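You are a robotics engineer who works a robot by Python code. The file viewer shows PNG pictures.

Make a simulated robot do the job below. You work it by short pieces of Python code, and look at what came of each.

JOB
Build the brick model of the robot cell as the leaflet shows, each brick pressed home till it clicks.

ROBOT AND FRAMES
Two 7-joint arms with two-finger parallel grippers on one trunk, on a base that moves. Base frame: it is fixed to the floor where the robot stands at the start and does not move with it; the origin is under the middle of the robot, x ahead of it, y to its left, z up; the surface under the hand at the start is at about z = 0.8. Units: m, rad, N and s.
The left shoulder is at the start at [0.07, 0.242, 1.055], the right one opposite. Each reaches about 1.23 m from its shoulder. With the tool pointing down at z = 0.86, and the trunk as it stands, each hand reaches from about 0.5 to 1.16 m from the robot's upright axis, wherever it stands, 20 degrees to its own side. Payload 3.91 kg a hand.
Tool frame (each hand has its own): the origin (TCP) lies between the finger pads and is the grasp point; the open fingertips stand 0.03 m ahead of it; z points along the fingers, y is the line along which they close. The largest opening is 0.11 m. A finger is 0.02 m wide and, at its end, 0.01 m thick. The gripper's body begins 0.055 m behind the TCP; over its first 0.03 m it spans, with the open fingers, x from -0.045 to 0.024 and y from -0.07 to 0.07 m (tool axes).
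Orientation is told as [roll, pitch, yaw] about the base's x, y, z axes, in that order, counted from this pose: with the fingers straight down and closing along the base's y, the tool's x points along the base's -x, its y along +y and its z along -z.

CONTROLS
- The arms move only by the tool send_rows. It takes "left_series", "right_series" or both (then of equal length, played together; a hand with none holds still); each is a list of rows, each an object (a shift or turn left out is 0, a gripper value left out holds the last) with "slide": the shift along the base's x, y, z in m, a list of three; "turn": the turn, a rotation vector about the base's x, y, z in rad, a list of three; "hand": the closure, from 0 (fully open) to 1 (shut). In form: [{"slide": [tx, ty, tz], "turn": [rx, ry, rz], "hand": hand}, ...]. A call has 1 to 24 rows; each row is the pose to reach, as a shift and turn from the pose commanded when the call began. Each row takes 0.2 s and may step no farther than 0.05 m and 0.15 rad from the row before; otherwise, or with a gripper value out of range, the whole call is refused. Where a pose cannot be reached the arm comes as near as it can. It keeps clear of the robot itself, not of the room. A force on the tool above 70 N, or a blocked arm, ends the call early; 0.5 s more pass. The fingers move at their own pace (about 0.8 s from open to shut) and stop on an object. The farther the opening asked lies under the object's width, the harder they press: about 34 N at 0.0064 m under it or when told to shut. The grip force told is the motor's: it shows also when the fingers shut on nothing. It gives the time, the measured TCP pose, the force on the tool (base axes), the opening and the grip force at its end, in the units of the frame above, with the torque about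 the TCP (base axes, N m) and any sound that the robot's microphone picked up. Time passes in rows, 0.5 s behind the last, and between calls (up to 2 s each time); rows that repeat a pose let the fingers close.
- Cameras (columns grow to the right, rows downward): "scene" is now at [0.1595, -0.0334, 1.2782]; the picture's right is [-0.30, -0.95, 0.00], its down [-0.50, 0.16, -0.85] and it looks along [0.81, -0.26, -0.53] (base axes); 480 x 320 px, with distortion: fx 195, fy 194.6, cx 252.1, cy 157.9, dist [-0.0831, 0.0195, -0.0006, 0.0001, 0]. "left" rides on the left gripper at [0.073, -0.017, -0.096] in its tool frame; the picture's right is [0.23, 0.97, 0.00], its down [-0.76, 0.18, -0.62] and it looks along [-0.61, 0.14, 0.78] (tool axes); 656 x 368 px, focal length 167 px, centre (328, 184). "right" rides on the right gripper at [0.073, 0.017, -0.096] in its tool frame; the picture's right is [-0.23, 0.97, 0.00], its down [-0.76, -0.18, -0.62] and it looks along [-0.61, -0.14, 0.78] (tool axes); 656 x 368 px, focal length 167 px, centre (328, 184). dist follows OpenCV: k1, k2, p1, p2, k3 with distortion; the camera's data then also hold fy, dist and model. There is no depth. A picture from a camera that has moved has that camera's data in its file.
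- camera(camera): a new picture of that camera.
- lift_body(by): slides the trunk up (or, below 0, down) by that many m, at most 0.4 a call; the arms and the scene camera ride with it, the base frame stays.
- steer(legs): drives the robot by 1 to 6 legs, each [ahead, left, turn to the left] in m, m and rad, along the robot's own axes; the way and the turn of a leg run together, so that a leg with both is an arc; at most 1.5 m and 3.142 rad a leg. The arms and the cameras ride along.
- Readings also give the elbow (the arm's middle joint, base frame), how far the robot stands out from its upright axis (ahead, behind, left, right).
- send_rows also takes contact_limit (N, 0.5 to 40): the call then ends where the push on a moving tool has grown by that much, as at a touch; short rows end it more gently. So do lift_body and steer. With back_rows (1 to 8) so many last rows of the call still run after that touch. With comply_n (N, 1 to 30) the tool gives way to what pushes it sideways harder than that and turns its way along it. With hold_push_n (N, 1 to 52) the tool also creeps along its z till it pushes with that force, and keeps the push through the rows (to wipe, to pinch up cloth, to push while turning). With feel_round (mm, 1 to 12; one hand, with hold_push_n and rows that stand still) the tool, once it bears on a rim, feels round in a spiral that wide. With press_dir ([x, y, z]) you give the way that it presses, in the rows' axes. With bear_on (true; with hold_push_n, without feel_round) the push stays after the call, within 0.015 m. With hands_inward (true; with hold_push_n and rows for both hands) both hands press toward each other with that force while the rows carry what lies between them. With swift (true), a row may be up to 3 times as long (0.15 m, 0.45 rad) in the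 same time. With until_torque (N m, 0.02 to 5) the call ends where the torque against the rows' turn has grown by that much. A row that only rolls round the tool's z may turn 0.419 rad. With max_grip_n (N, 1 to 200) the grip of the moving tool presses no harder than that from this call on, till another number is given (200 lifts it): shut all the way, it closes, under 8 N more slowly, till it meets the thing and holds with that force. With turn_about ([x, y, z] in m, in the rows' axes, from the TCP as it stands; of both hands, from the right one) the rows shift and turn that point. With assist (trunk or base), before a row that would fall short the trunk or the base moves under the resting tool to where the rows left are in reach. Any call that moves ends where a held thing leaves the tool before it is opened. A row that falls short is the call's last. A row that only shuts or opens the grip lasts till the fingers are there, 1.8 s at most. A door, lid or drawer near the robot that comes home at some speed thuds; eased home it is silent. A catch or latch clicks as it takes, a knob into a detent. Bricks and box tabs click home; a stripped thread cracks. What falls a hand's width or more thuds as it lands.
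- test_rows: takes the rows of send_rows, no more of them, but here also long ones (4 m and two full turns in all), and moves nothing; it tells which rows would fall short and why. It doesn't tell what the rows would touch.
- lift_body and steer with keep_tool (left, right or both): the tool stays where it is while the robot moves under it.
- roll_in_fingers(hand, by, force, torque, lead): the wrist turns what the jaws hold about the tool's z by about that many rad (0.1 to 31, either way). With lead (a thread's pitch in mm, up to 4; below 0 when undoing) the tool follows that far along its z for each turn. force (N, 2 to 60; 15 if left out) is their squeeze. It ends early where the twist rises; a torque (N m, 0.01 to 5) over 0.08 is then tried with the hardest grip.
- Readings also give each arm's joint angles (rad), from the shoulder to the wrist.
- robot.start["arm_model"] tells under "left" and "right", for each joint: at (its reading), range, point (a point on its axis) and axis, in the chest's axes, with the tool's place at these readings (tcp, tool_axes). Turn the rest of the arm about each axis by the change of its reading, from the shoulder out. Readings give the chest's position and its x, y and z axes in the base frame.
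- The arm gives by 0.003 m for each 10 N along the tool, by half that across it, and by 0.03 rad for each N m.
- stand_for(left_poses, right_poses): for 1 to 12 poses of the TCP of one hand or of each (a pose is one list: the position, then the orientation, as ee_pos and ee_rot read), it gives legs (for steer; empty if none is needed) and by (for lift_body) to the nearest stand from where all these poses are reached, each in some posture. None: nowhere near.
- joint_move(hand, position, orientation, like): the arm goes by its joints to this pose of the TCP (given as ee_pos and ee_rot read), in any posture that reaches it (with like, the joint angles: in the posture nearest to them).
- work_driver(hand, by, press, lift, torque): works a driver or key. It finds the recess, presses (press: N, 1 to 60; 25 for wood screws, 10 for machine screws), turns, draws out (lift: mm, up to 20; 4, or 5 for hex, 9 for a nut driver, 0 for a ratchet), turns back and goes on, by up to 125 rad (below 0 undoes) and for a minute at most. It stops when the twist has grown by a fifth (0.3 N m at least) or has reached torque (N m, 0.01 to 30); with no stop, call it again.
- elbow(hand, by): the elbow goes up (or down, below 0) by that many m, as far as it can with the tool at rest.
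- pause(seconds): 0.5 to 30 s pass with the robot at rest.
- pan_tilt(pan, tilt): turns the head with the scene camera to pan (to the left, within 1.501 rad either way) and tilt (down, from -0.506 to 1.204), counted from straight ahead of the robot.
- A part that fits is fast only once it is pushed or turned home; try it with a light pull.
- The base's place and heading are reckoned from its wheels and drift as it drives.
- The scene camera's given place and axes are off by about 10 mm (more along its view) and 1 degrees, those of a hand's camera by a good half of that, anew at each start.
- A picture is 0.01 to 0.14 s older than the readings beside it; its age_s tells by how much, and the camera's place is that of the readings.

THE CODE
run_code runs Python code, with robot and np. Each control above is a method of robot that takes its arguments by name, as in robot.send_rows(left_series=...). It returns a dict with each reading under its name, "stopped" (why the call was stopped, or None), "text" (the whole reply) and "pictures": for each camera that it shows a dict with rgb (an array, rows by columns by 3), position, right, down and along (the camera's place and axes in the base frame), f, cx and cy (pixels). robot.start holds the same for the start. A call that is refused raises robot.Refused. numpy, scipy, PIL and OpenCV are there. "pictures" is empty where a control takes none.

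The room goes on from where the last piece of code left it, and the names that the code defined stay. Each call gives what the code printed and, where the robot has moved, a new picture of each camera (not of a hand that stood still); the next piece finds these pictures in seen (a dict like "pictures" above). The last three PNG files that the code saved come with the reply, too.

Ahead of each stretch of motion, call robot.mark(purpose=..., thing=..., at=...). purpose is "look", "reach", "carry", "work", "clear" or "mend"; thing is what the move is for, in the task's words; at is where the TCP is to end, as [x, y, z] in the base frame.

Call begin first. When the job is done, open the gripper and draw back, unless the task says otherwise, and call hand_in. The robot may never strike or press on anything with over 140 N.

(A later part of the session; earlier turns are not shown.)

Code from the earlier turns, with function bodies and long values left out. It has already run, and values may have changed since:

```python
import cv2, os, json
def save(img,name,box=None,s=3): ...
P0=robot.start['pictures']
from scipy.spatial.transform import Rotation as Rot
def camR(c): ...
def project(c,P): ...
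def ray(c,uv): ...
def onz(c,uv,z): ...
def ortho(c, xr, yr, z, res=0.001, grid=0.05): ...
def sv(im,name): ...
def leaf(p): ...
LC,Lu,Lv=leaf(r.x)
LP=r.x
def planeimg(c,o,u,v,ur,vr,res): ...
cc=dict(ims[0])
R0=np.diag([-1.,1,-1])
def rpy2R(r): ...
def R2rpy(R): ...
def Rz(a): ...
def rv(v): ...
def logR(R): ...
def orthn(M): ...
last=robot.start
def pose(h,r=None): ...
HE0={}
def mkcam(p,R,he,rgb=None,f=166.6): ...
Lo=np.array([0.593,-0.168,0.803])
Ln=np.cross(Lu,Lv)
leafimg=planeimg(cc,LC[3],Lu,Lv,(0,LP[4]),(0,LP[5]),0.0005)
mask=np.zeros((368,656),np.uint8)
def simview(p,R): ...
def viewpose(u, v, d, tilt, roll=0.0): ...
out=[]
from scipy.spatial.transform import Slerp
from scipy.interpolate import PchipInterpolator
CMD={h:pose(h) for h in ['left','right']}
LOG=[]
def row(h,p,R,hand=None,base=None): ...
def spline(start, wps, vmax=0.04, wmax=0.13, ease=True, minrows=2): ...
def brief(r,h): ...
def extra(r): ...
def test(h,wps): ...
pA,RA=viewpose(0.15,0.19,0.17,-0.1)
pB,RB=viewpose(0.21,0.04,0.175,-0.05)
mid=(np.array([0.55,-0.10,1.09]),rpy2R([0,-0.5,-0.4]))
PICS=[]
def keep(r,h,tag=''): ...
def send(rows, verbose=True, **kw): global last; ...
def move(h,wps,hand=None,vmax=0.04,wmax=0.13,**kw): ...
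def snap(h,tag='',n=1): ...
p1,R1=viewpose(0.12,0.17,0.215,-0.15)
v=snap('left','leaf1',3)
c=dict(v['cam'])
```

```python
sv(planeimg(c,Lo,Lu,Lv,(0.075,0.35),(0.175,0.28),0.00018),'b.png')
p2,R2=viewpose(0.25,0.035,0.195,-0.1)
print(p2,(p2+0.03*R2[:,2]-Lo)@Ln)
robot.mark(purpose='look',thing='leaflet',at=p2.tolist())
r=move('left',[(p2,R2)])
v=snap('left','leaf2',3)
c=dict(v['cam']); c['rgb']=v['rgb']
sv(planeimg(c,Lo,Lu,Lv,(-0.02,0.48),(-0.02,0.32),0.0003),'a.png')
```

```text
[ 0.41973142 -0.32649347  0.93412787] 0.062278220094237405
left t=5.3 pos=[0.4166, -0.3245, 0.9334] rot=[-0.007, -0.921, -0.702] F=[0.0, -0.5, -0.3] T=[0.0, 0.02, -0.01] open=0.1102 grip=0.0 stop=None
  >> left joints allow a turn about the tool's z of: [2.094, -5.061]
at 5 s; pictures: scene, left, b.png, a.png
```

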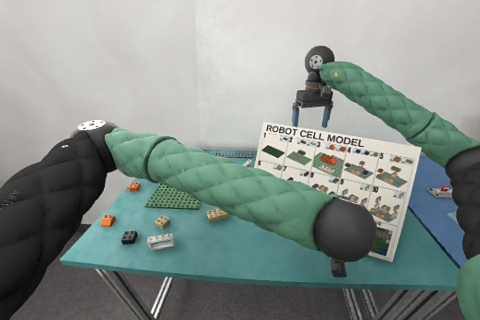

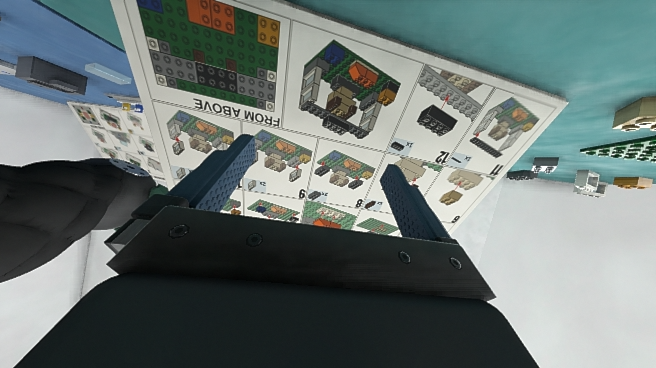

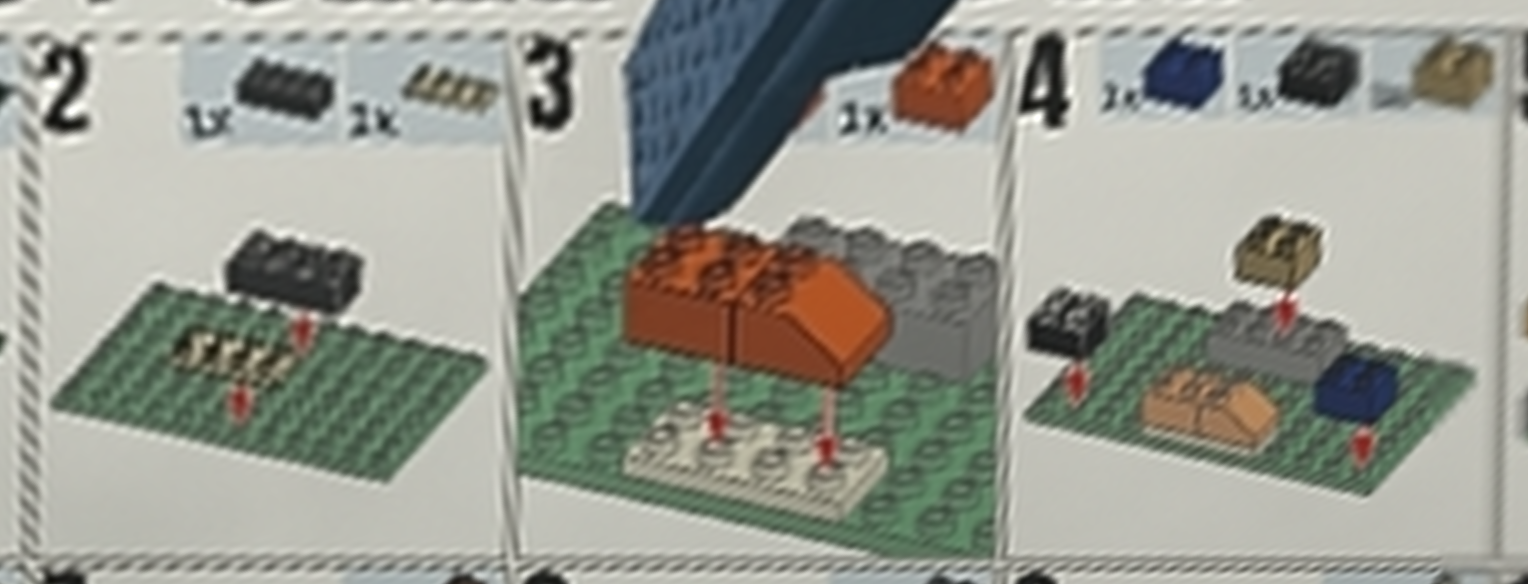

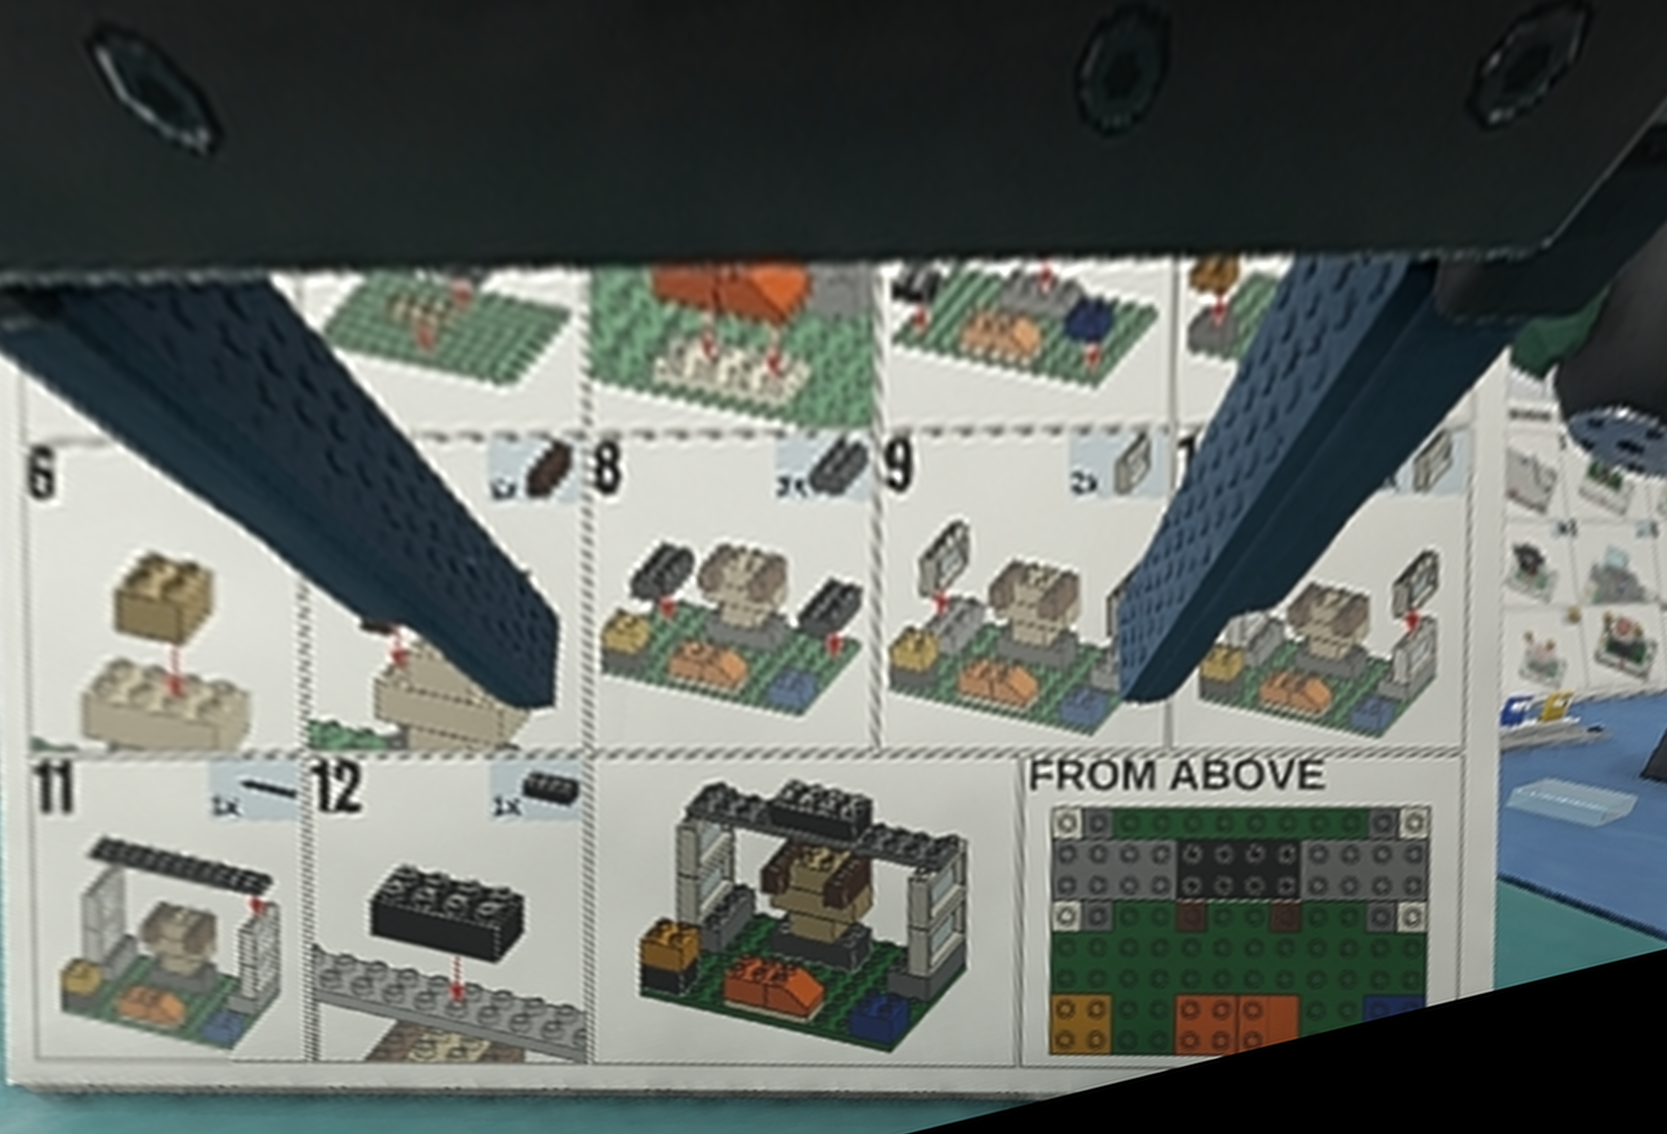

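```python
sv(planeimg(c,Lo,Lu,Lv,(0.16,0.42),(-0.005,0.095),0.00016),'a.png')
sv(planeimg(c,Lo,Lu,Lv,(-0.01,0.16),(-0.005,0.095),0.00012),'b.png')
c1=dict(PICS[2]['cam']); c1['rgb']=PICS[2]['rgb']
sv(planeimg(c1,Lo,Lu,Lv,(-0.005,0.26),(0.08,0.18),0.00016),'c.png')
```

```text
at 5 s; pictures: a.png, b.png, c.png
```

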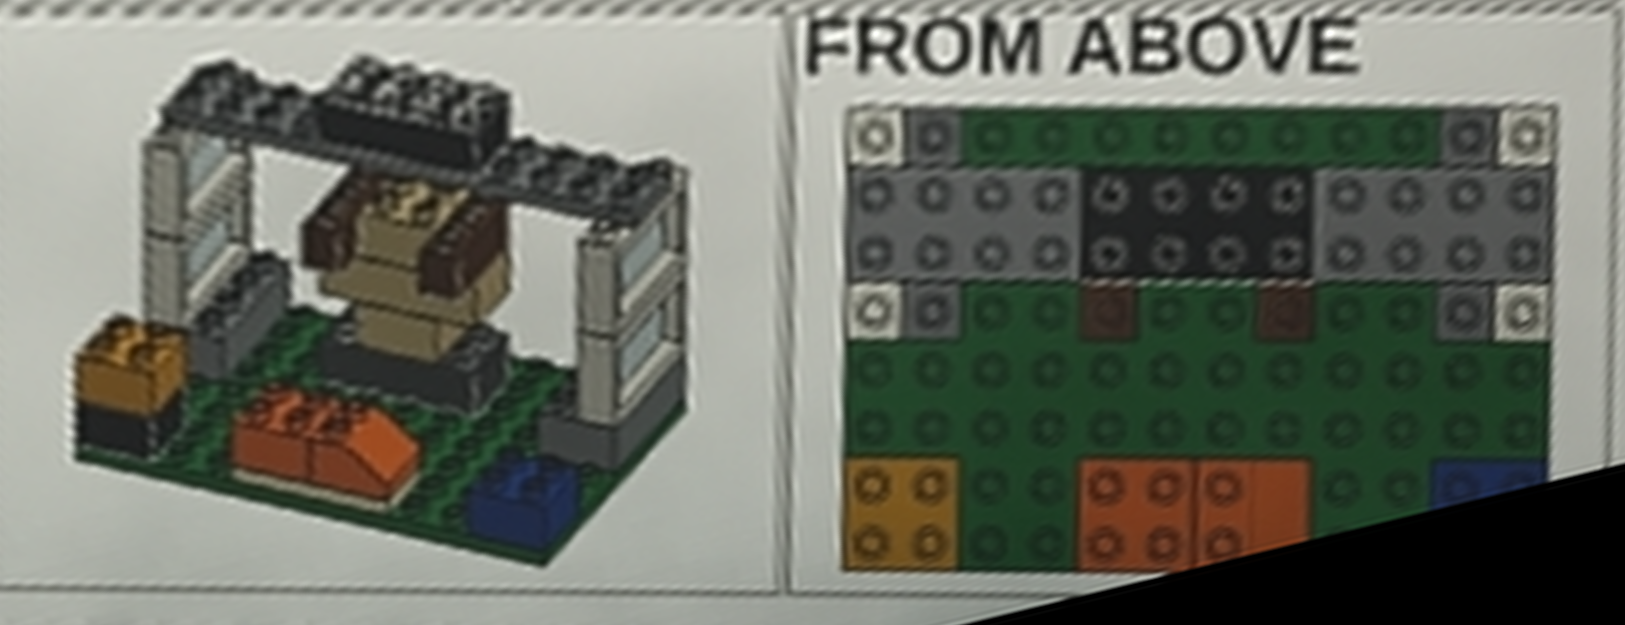

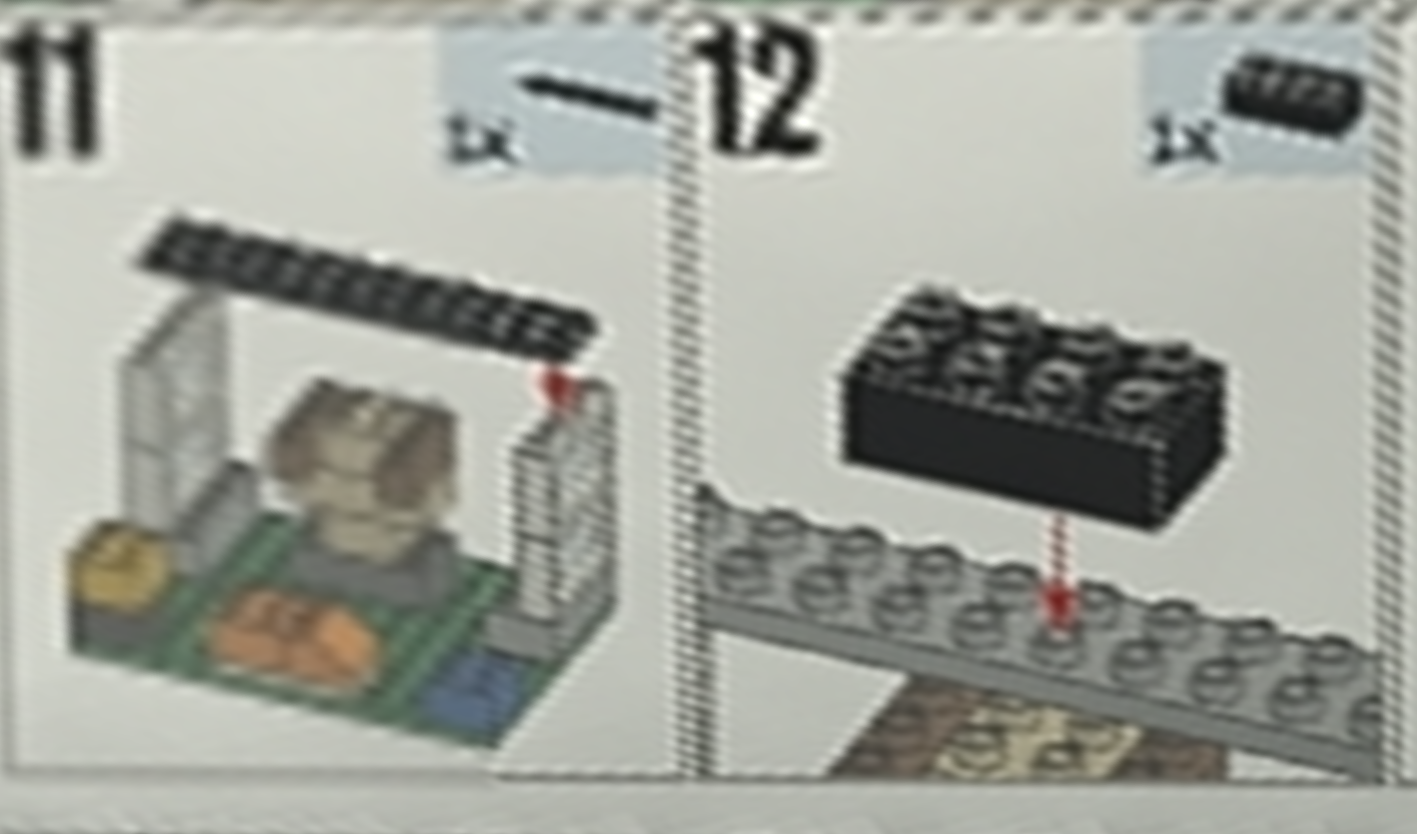

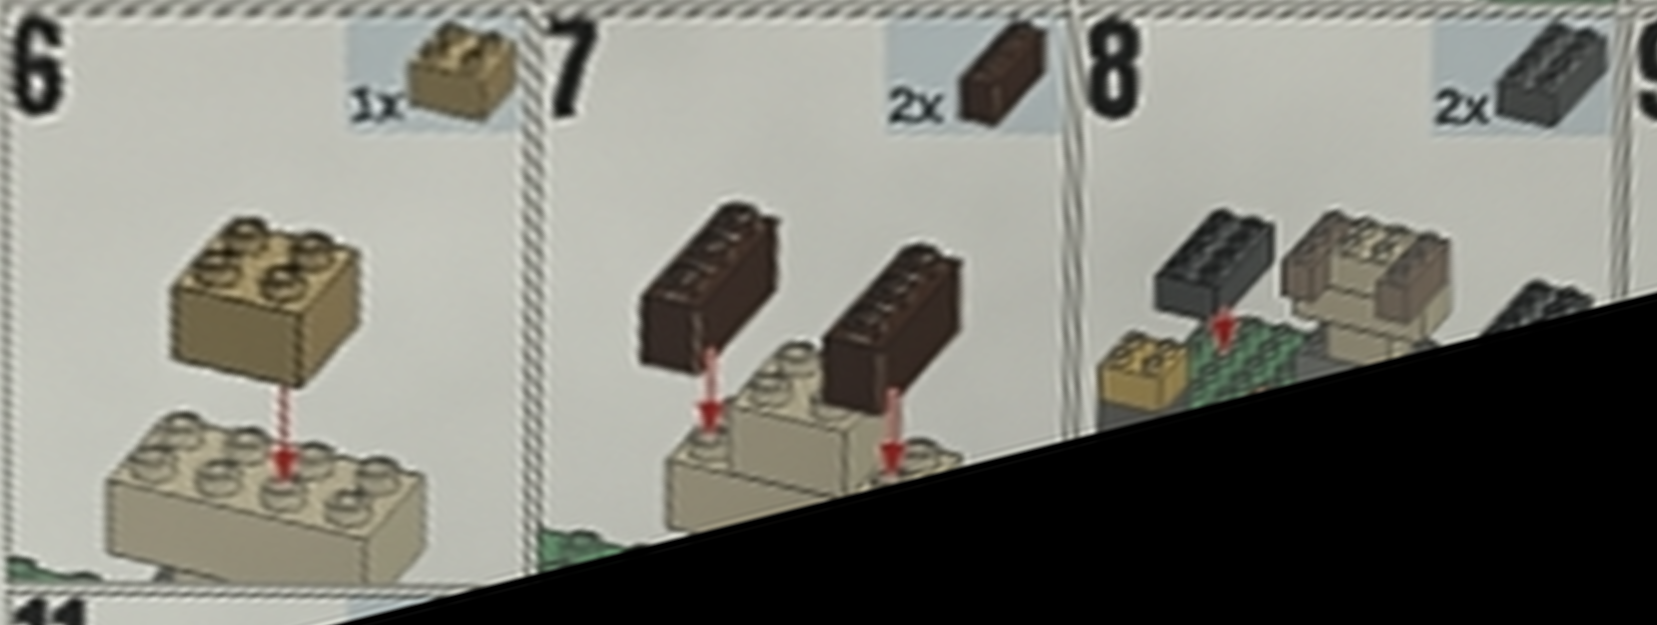

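```python
AM=robot.start['arm_model']
def fk(h,q,chest=None,axes=None):
    m=AM[h]; R=np.eye(3); t=np.zeros(3); pts=[]; axs=[]
    for i in range(7):
        p=R@np.array(m['point'][i])+t; a=R@np.array(m['axis'][i]); a/=np.linalg.norm(a); pts.append(p); axs.append(a)
        Q=rv(a*(q[i]-m['at'][i])); R=Q@R; t=Q@(t-p)+p
    tcp=R@np.array(m['tcp'])+t; Rt=R@orthn(np.array(m['tool_axes']).T)
    C=np.array(last['chest position']) if chest is None else chest
    A=orthn(np.array(last['chest axes']).T) if axes is None else axes
    return np.array(pts)@A.T+C, A@tcp+C, A@Rt
print(last['text'])
for h in ['left','right']:
    pts,t,R=fk(h,last[h+'_joint angles']); print(pts.round(3),t.round(4),R2rpy(R).round(3))
print(p1,R2rpy(R1),p2,R2rpy(R2))
save(cc['rgb'],'a.png',(0,180,240,320),5)
print(onz(P0['scene'],[[5,222],[50,229],[85,233]],0.0))
print(robot.stand_for(left_poses=[[1.10,0.10,0.85,0,0,0],[1.04,-0.03,0.835,0,0,0],[0.55,0.085,0.85,0,0,0]],right_poses=[[0.73,-0.67,0.83,0,0,0],[0.7,0.05,0.83,0,0,0]])['text'])
```

```text
time: 5.3
left_ee_pos: [0.4166, -0.3245, 0.9334]
left_ee_rot: [-0.007, -0.921, -0.702]
left_force: [0.0, -0.5, -0.3]
left_torque: [0.0, 0.02, -0.01]
left_opening: 0.1102
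left_grasp_force: 0.0
left_joint angles: [1.648, -0.068, -1.609, 2.257, -2.47, 1.553, -1.477]
left_elbow: [0.6044, 0.1675, 1.0944]
right_ee_pos: [0.7202, -0.4323, 1.046]
right_ee_rot: [0.003, 0.001, -0.001]
right_force: [-0.2, -0.1, -0.7]
right_torque: [0.02, 0.01, -0.02]
right_opening: 0.1099
right_grasp_force: 0.0
right_joint angles: [1.403, 1.073, -0.977, 1.833, -1.541, 2.019, -2.402]
right_elbow: [0.3533, -0.7021, 1.0268]
left joints allow a turn about the tool's z of: [2.094, -5.061]
trunk travel left (down, up): [-0.5, 0.44]
robot x, y, heading: [0.0007, -0.0013, 0.002]
stands out: [0.788, 0.27, 0.31, 0.804]
chest position: [0.0092, -0.0056, 1.0524]
chest axes: [[1.0, 0.0002, -0.0087], [-0.0001, 1.0, 0.005], [0.0087, -0.005, 0.9999]]
head pan, tilt: [-0.309, 0.548]
[[ 0.07   0.152  1.054]
 [ 0.07   0.239  1.054]
 [ 0.231  0.228  1.067]
 [ 0.605  0.165  1.094]
 [ 0.523  0.023  1.082]
 [ 0.293 -0.224  1.053]
 [ 0.326 -0.253  1.02 ]] [ 0.4081 -0.3233  0.9392] [-0.001 -0.93  -0.709]
[[ 0.07  -0.16   1.053]
 [ 0.07  -0.246  1.052]
 [ 0.146 -0.389  1.039]
 [ 0.354 -0.707  1.024]
 [ 0.485 -0.637  1.095]
 [ 0.709 -0.431  1.244]
 [ 0.71  -0.431  1.189]] [ 0.7107 -0.4307  1.0538] [-0.    -0.008  0.001]
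[ 0.5447408  -0.26256478  1.05378614] [-5.55111512e-17 -8.73173166e-01 -7.10632563e-01] [ 0.41973142 -0.32649347  0.93412787] [-2.22044605e-16 -9.23173166e-01 -7.10632563e-01]
[[1.75701009e+00 1.67998429e+00 0.00000000e+00]
 [1.55831985e+00 1.25842054e+00 0.00000000e+00]
 [1.43401241e+00 9.53288837e-01 2.22044605e-16]]
legs: [[0.3, 0.075, 0.0]]
by: 0.3
at 5 s; pictures: scene, a.png
```

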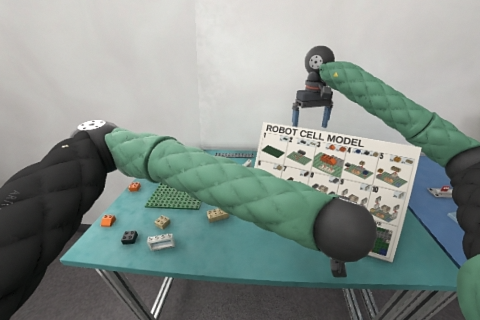

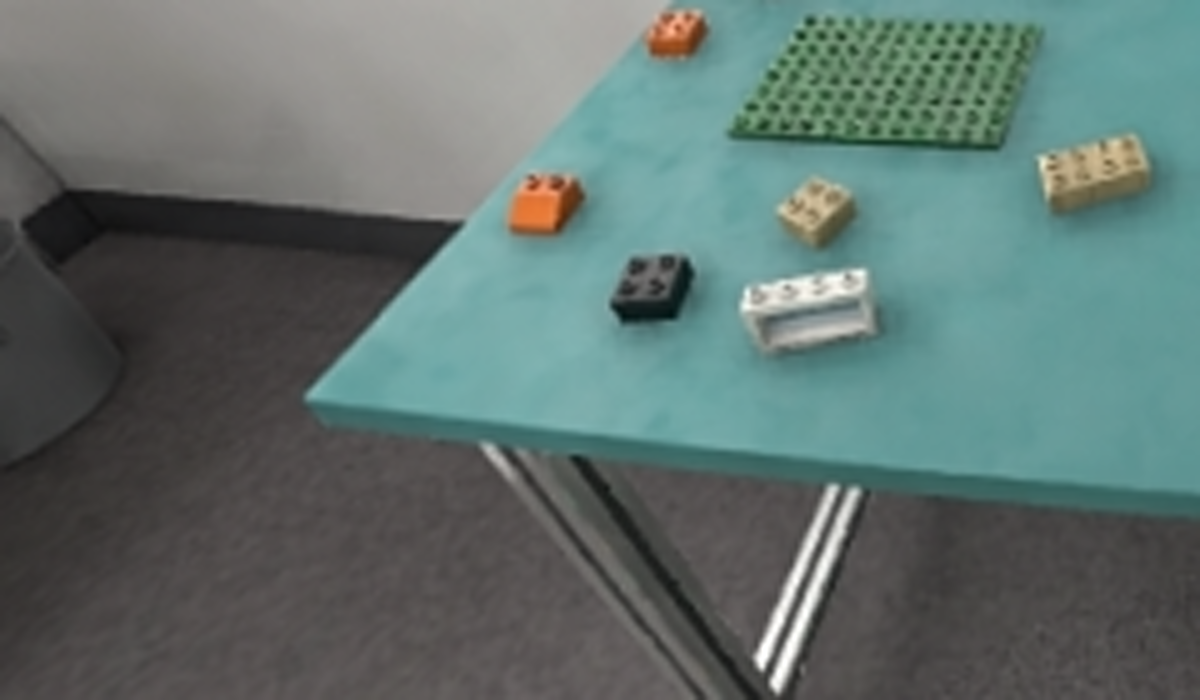

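```python
def sync(r):
    global last
    last=r; LOG.append(r['text'])
    for h in ['left','right']: CMD[h]=pose(h,r)
    return r
robot.mark(purpose='reach',thing='dark grey 2x4 brick',at=[1.04,-0.03,0.84])
r=sync(robot.lift_body(by=0.33)); print(r['text'])
r=robot.pan_tilt(pan=-0.2,tilt=1.0); last=r; print(r['head pan, tilt'])
S1=snap('scene',n=3); save(S1['rgb'],'a.png',None,3)
vr=snap('right','high',3); save(vr['rgb'],'b.png',(100,0,656,260),3)
vl=snap('left','high',3)
```

```text
time: 9.9
left_ee_pos: [0.4191, -0.3237, 1.2633]
left_ee_rot: [-0.009, -0.92, -0.702]
left_force: [1.1, 0.3, -1.5]
left_torque: [0.01, -0.01, 0.04]
left_opening: 0.1102
left_grasp_force: 0.1
left_joint angles: [1.642, -0.066, -1.609, 2.26, -2.471, 1.559, -1.478]
left_elbow: [0.6044, 0.17, 1.4238]
right_ee_pos: [0.7214, -0.4316, 1.376]
right_ee_rot: [0.003, 0.001, -0.001]
right_force: [0.9, -0.4, 0.2]
right_torque: [0.02, -0.02, -0.01]
right_opening: 0.1099
right_grasp_force: 0.1
right_joint angles: [1.401, 1.077, -0.979, 1.841, -1.538, 2.016, -2.395]
right_elbow: [0.351, -0.7058, 1.3585]
trunk travel left (down, up): [-0.83, 0.11]
robot x, y, heading: [0.0007, -0.0013, 0.002]
stands out: [0.789, 0.27, 0.308, 0.806]
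chest position: [0.012, -0.0069, 1.3839]
chest axes: [[1.0, 0.0, -0.0091], [0.0, 1.0, 0.0051], [0.0091, -0.0051, 0.9999]]
head pan, tilt: [-0.309, 0.548]
[-0.201, 0.998]
at 11 s; pictures: scene, right, left, a.png, b.png
```

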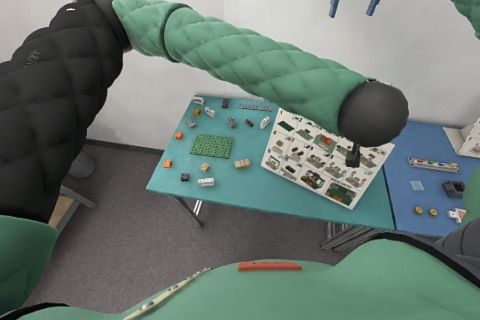

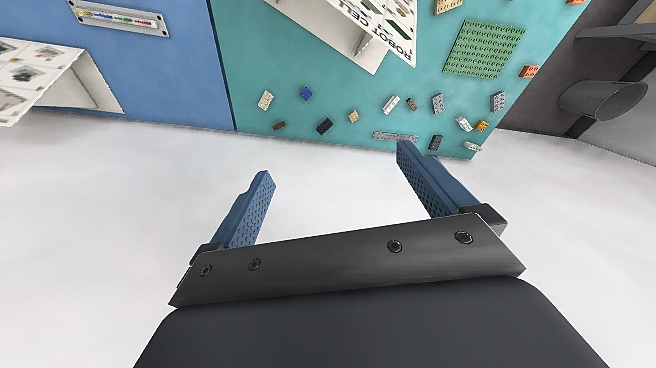

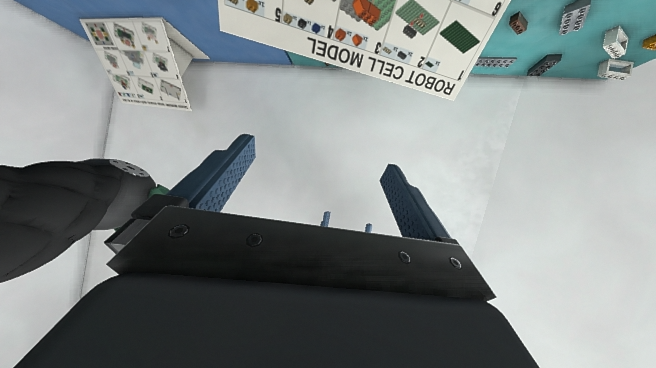

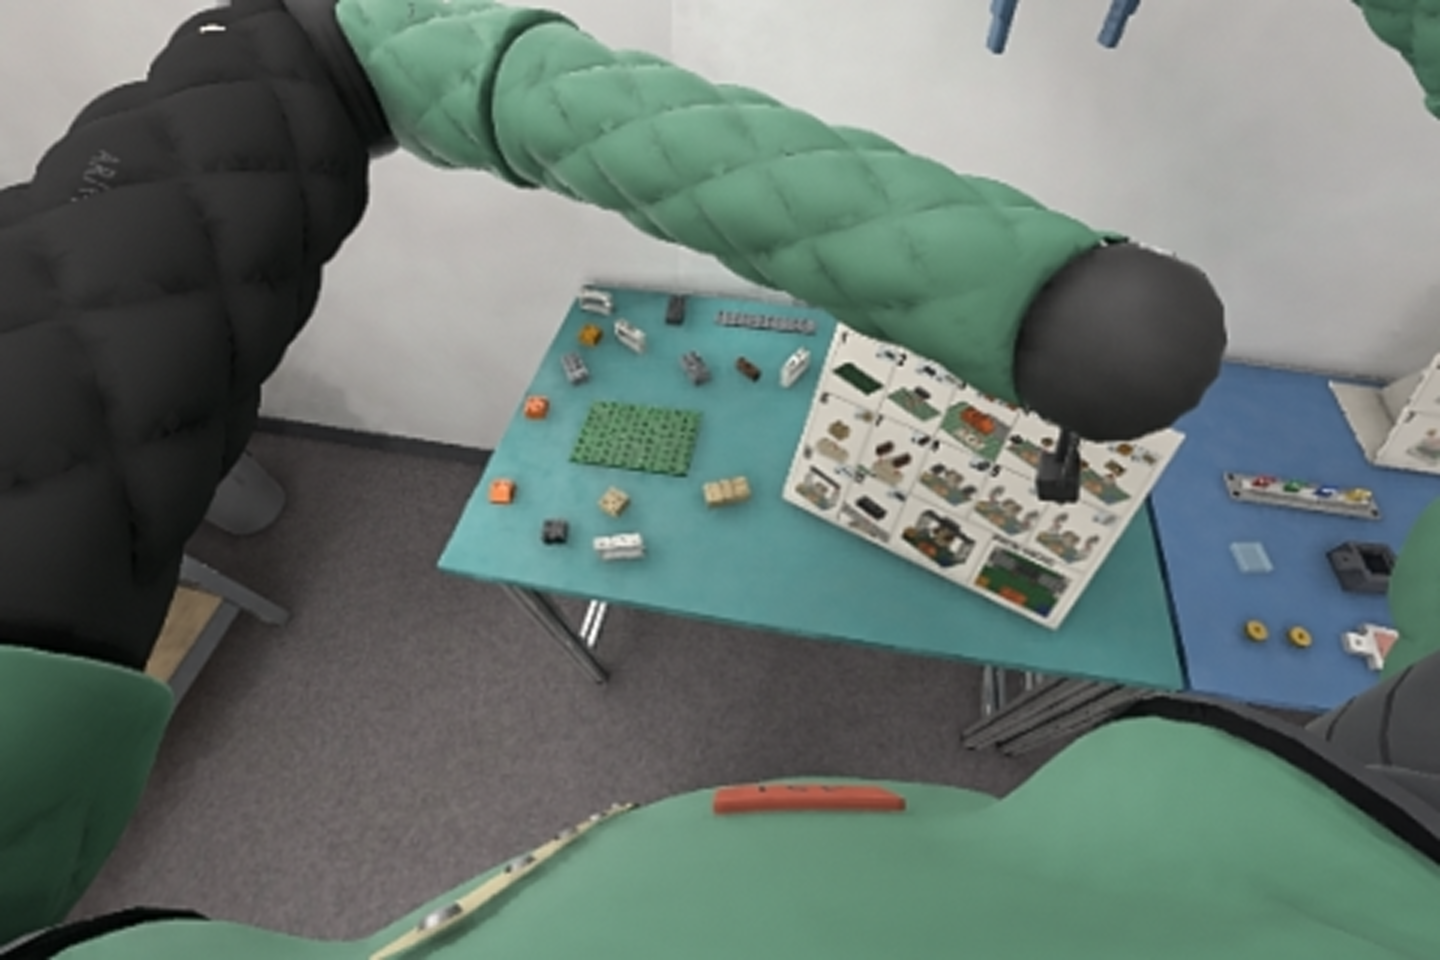

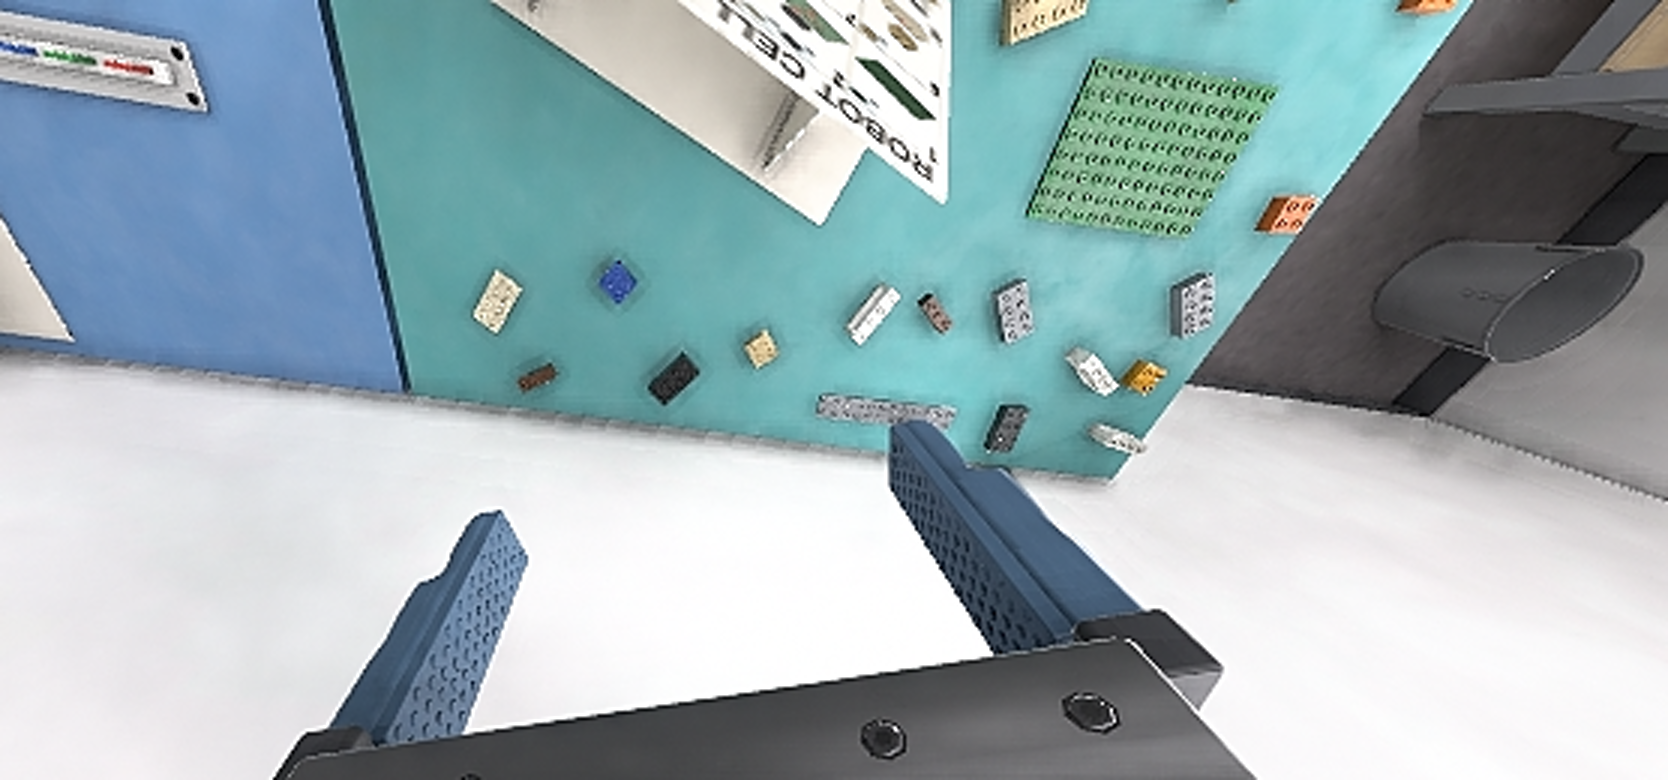

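```python
NPRE=len(PICS)
r=sync(robot.steer(legs=[[0.15,0.03,0.0]],keep_tool='right')); print(r['text'])
S2=snap('scene',n=3)
vr=snap('right','high2',3)
for k,(c_,nm) in enumerate([(S2,'a.png'),(dict(vr['cam'],rgb=vr['rgb']),'b.png')]):
    sv(ortho(c_,(0.35,1.2),(-0.8,0.4),0.8),nm)
```

```text
time: 15.0
left_ee_pos: [0.5683, -0.295, 1.2638]
left_ee_rot: [-0.006, -0.919, -0.7]
left_force: [-0.5, -0.1, -0.4]
left_torque: [0.0, 0.02, 0.02]
left_opening: 0.1102
left_grasp_force: 0.0
left_joint angles: [1.644, -0.065, -1.607, 2.26, -2.471, 1.557, -1.48]
left_elbow: [0.753, 0.2003, 1.4215]
right_ee_pos: [0.7207, -0.4314, 1.3755]
right_ee_rot: [0.002, 0.002, 0.003]
right_force: [-0.1, -0.1, 0.0]
right_torque: [-0.02, -0.01, 0.0]
right_opening: 0.1099
right_grasp_force: 0.0
right_joint angles: [1.332, 1.347, -0.892, 2.142, -1.374, 1.97, -2.327]
right_elbow: [0.3718, -0.7334, 1.3727]
trunk travel left (down, up): [-0.829, 0.111]
robot x, y, heading: [0.1475, 0.0289, -0.001]
stands out: [0.704, 0.27, 0.307, 0.862]
chest position: [0.1599, 0.0217, 1.3826]
chest axes: [[1.0, 0.0038, -0.0076], [-0.0037, 1.0, 0.0057], [0.0076, -0.0056, 1.0]]
head pan, tilt: [-0.201, 0.998]
at 15 s; pictures: scene, left, a.png, b.png
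```

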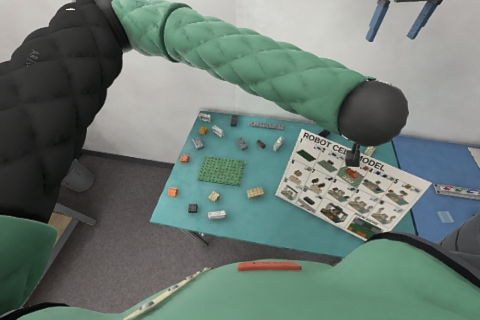

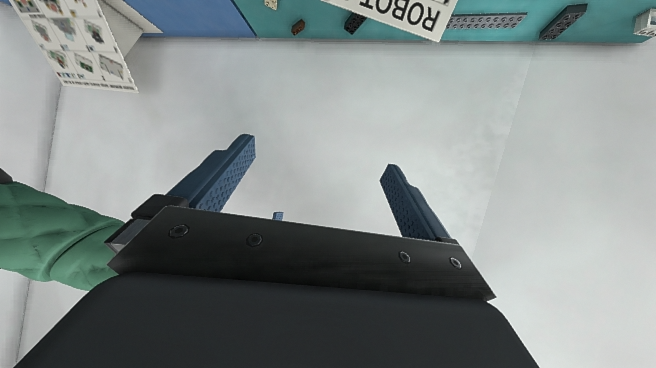

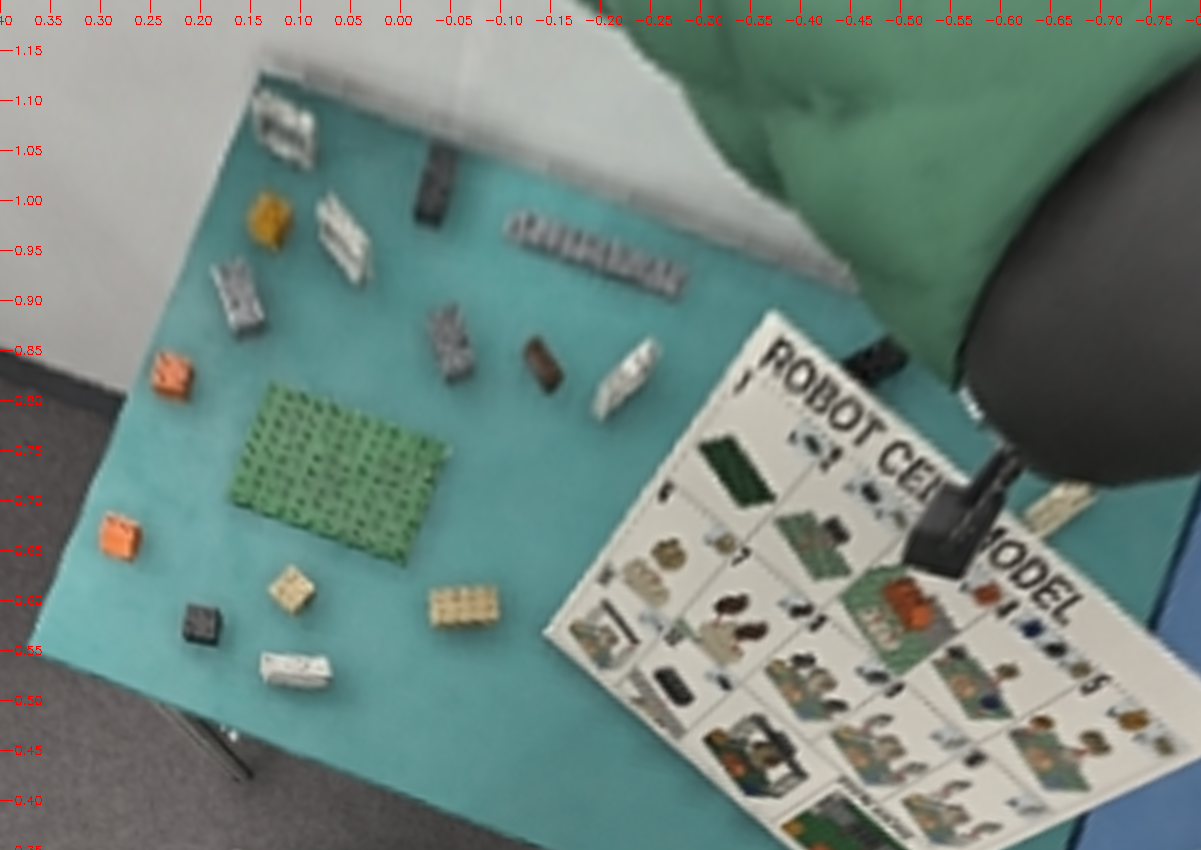

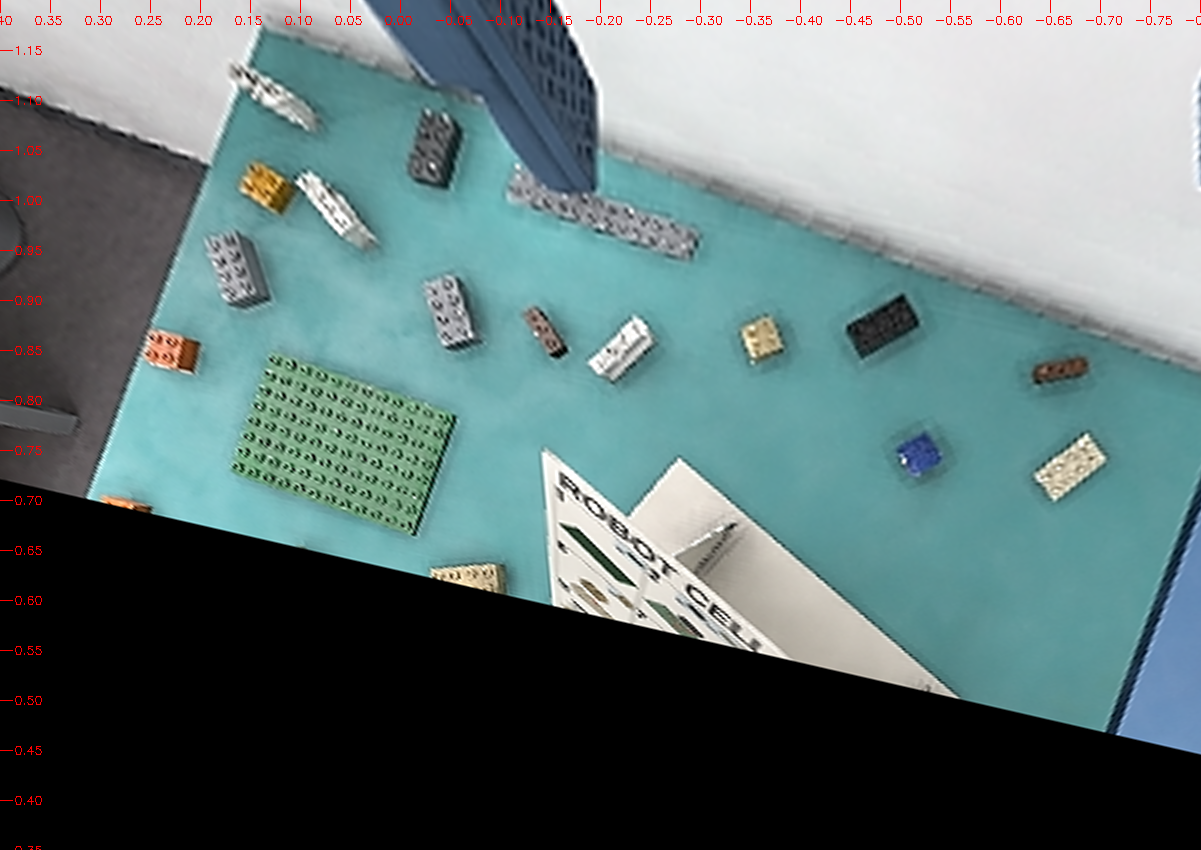

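```python
def Rd(yaw): return Rz(yaw)@R0
tgt=np.array([0.76,0.04,0.95])
robot.mark(purpose='reach',thing='dark grey 2x4 brick',at=[1.045,-0.035,0.84])
wps=[(np.array([0.66,-0.07,1.16]),rpy2R([0,-0.4,-0.5])),(tgt,Rd(-0.3))]
print(test('left',wps+[(np.array([1.045,-0.035,0.84]),Rd(-0.3))]))
r=move('left',wps)
print(r['left_joint angles'],r['left_elbow'])
v=snap('left','plate1',4); save(v['rgb'],'a.png',(180,0,480,200),5)
```

```text
every row is in reach
left t=18.6 pos=[0.7605, 0.0391, 0.9508] rot=[-0.002, -0.001, -0.298] F=[0.9, 0.4, -0.5] T=[0.03, 0.05, 0.01] open=0.1102 grip=0.1 stop=None
  >> left joints allow a turn about the tool's z of: [1.047, -5.411]
[1.346, 0.548, -1.799, 1.997, -1.908, 1.337, -1.932] [0.6857, 0.5241, 1.2717]
at 19 s; pictures: scene, left, a.png
```

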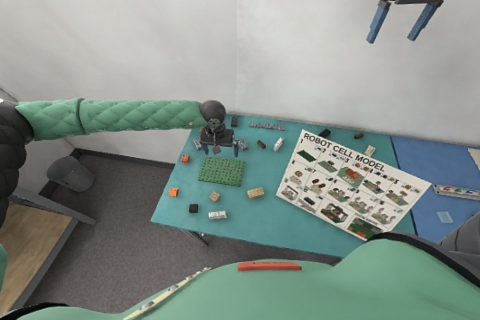

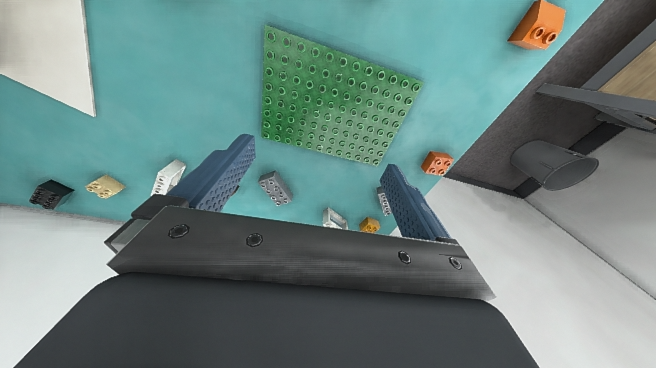

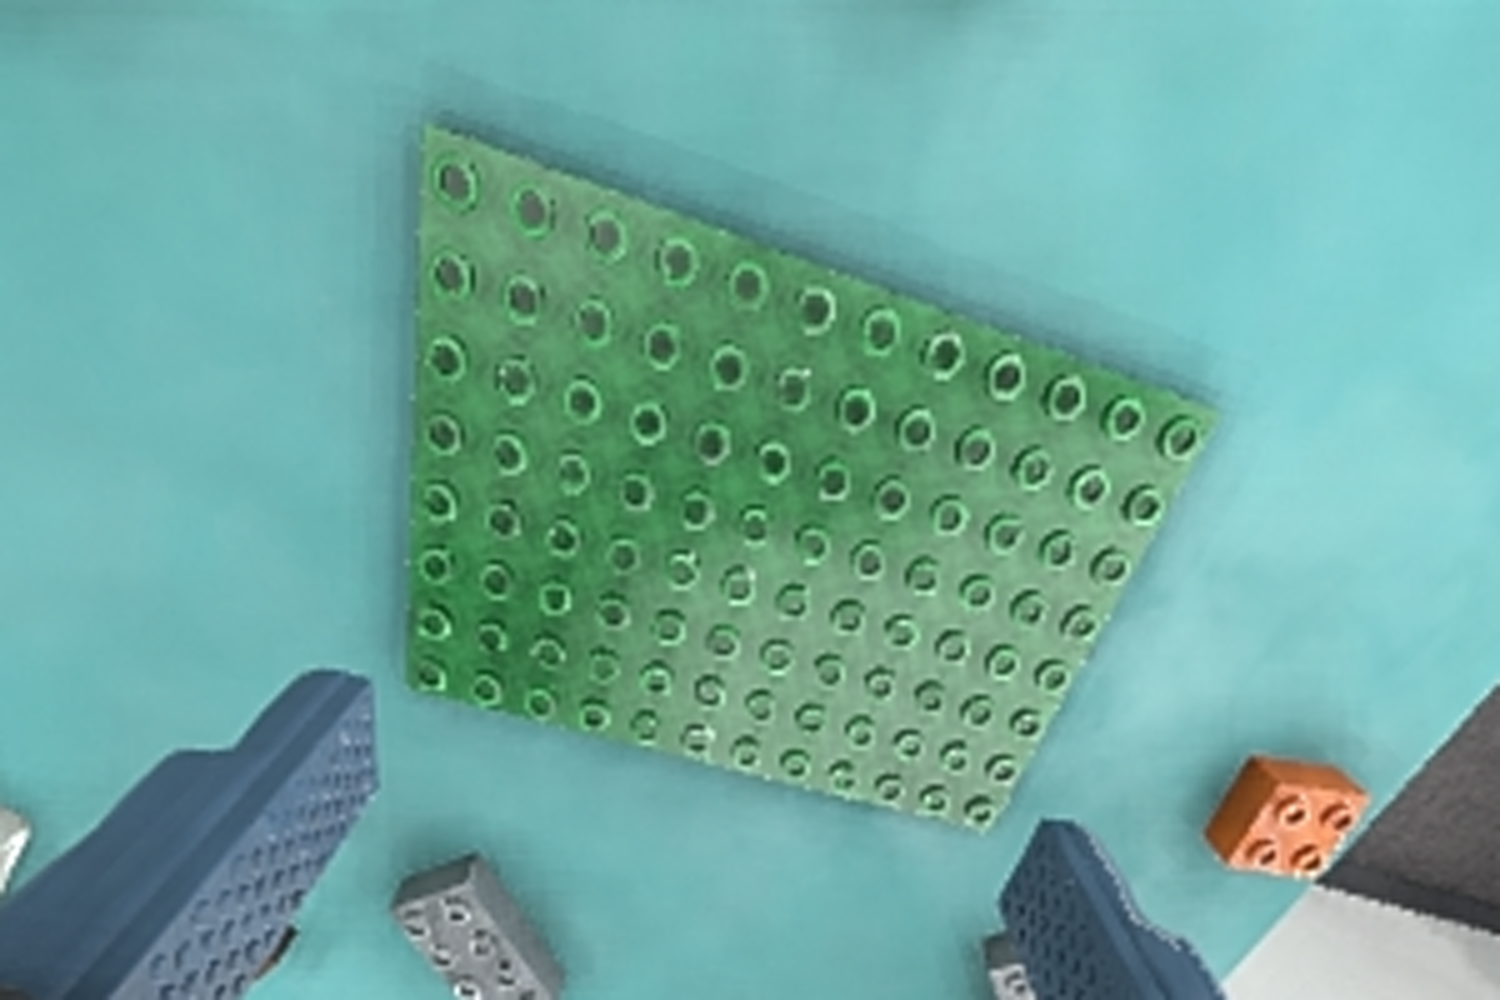

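```python
import shutil, time, importlib.util
print(os.cpu_count(), [shutil.which(x) for x in ['gcc','cc','clang']], importlib.util.find_spec('numba'))
save(v['rgb'],'a.png',(95,120,295,280),7)
save(v['rgb'],'b.png',(360,150,510,305),7)
save(v['rgb'],'c.png',(495,0,585,60),12)
```

```text
2 [None, None, None] None
at 19 s; pictures: a.png, b.png, c.png
```

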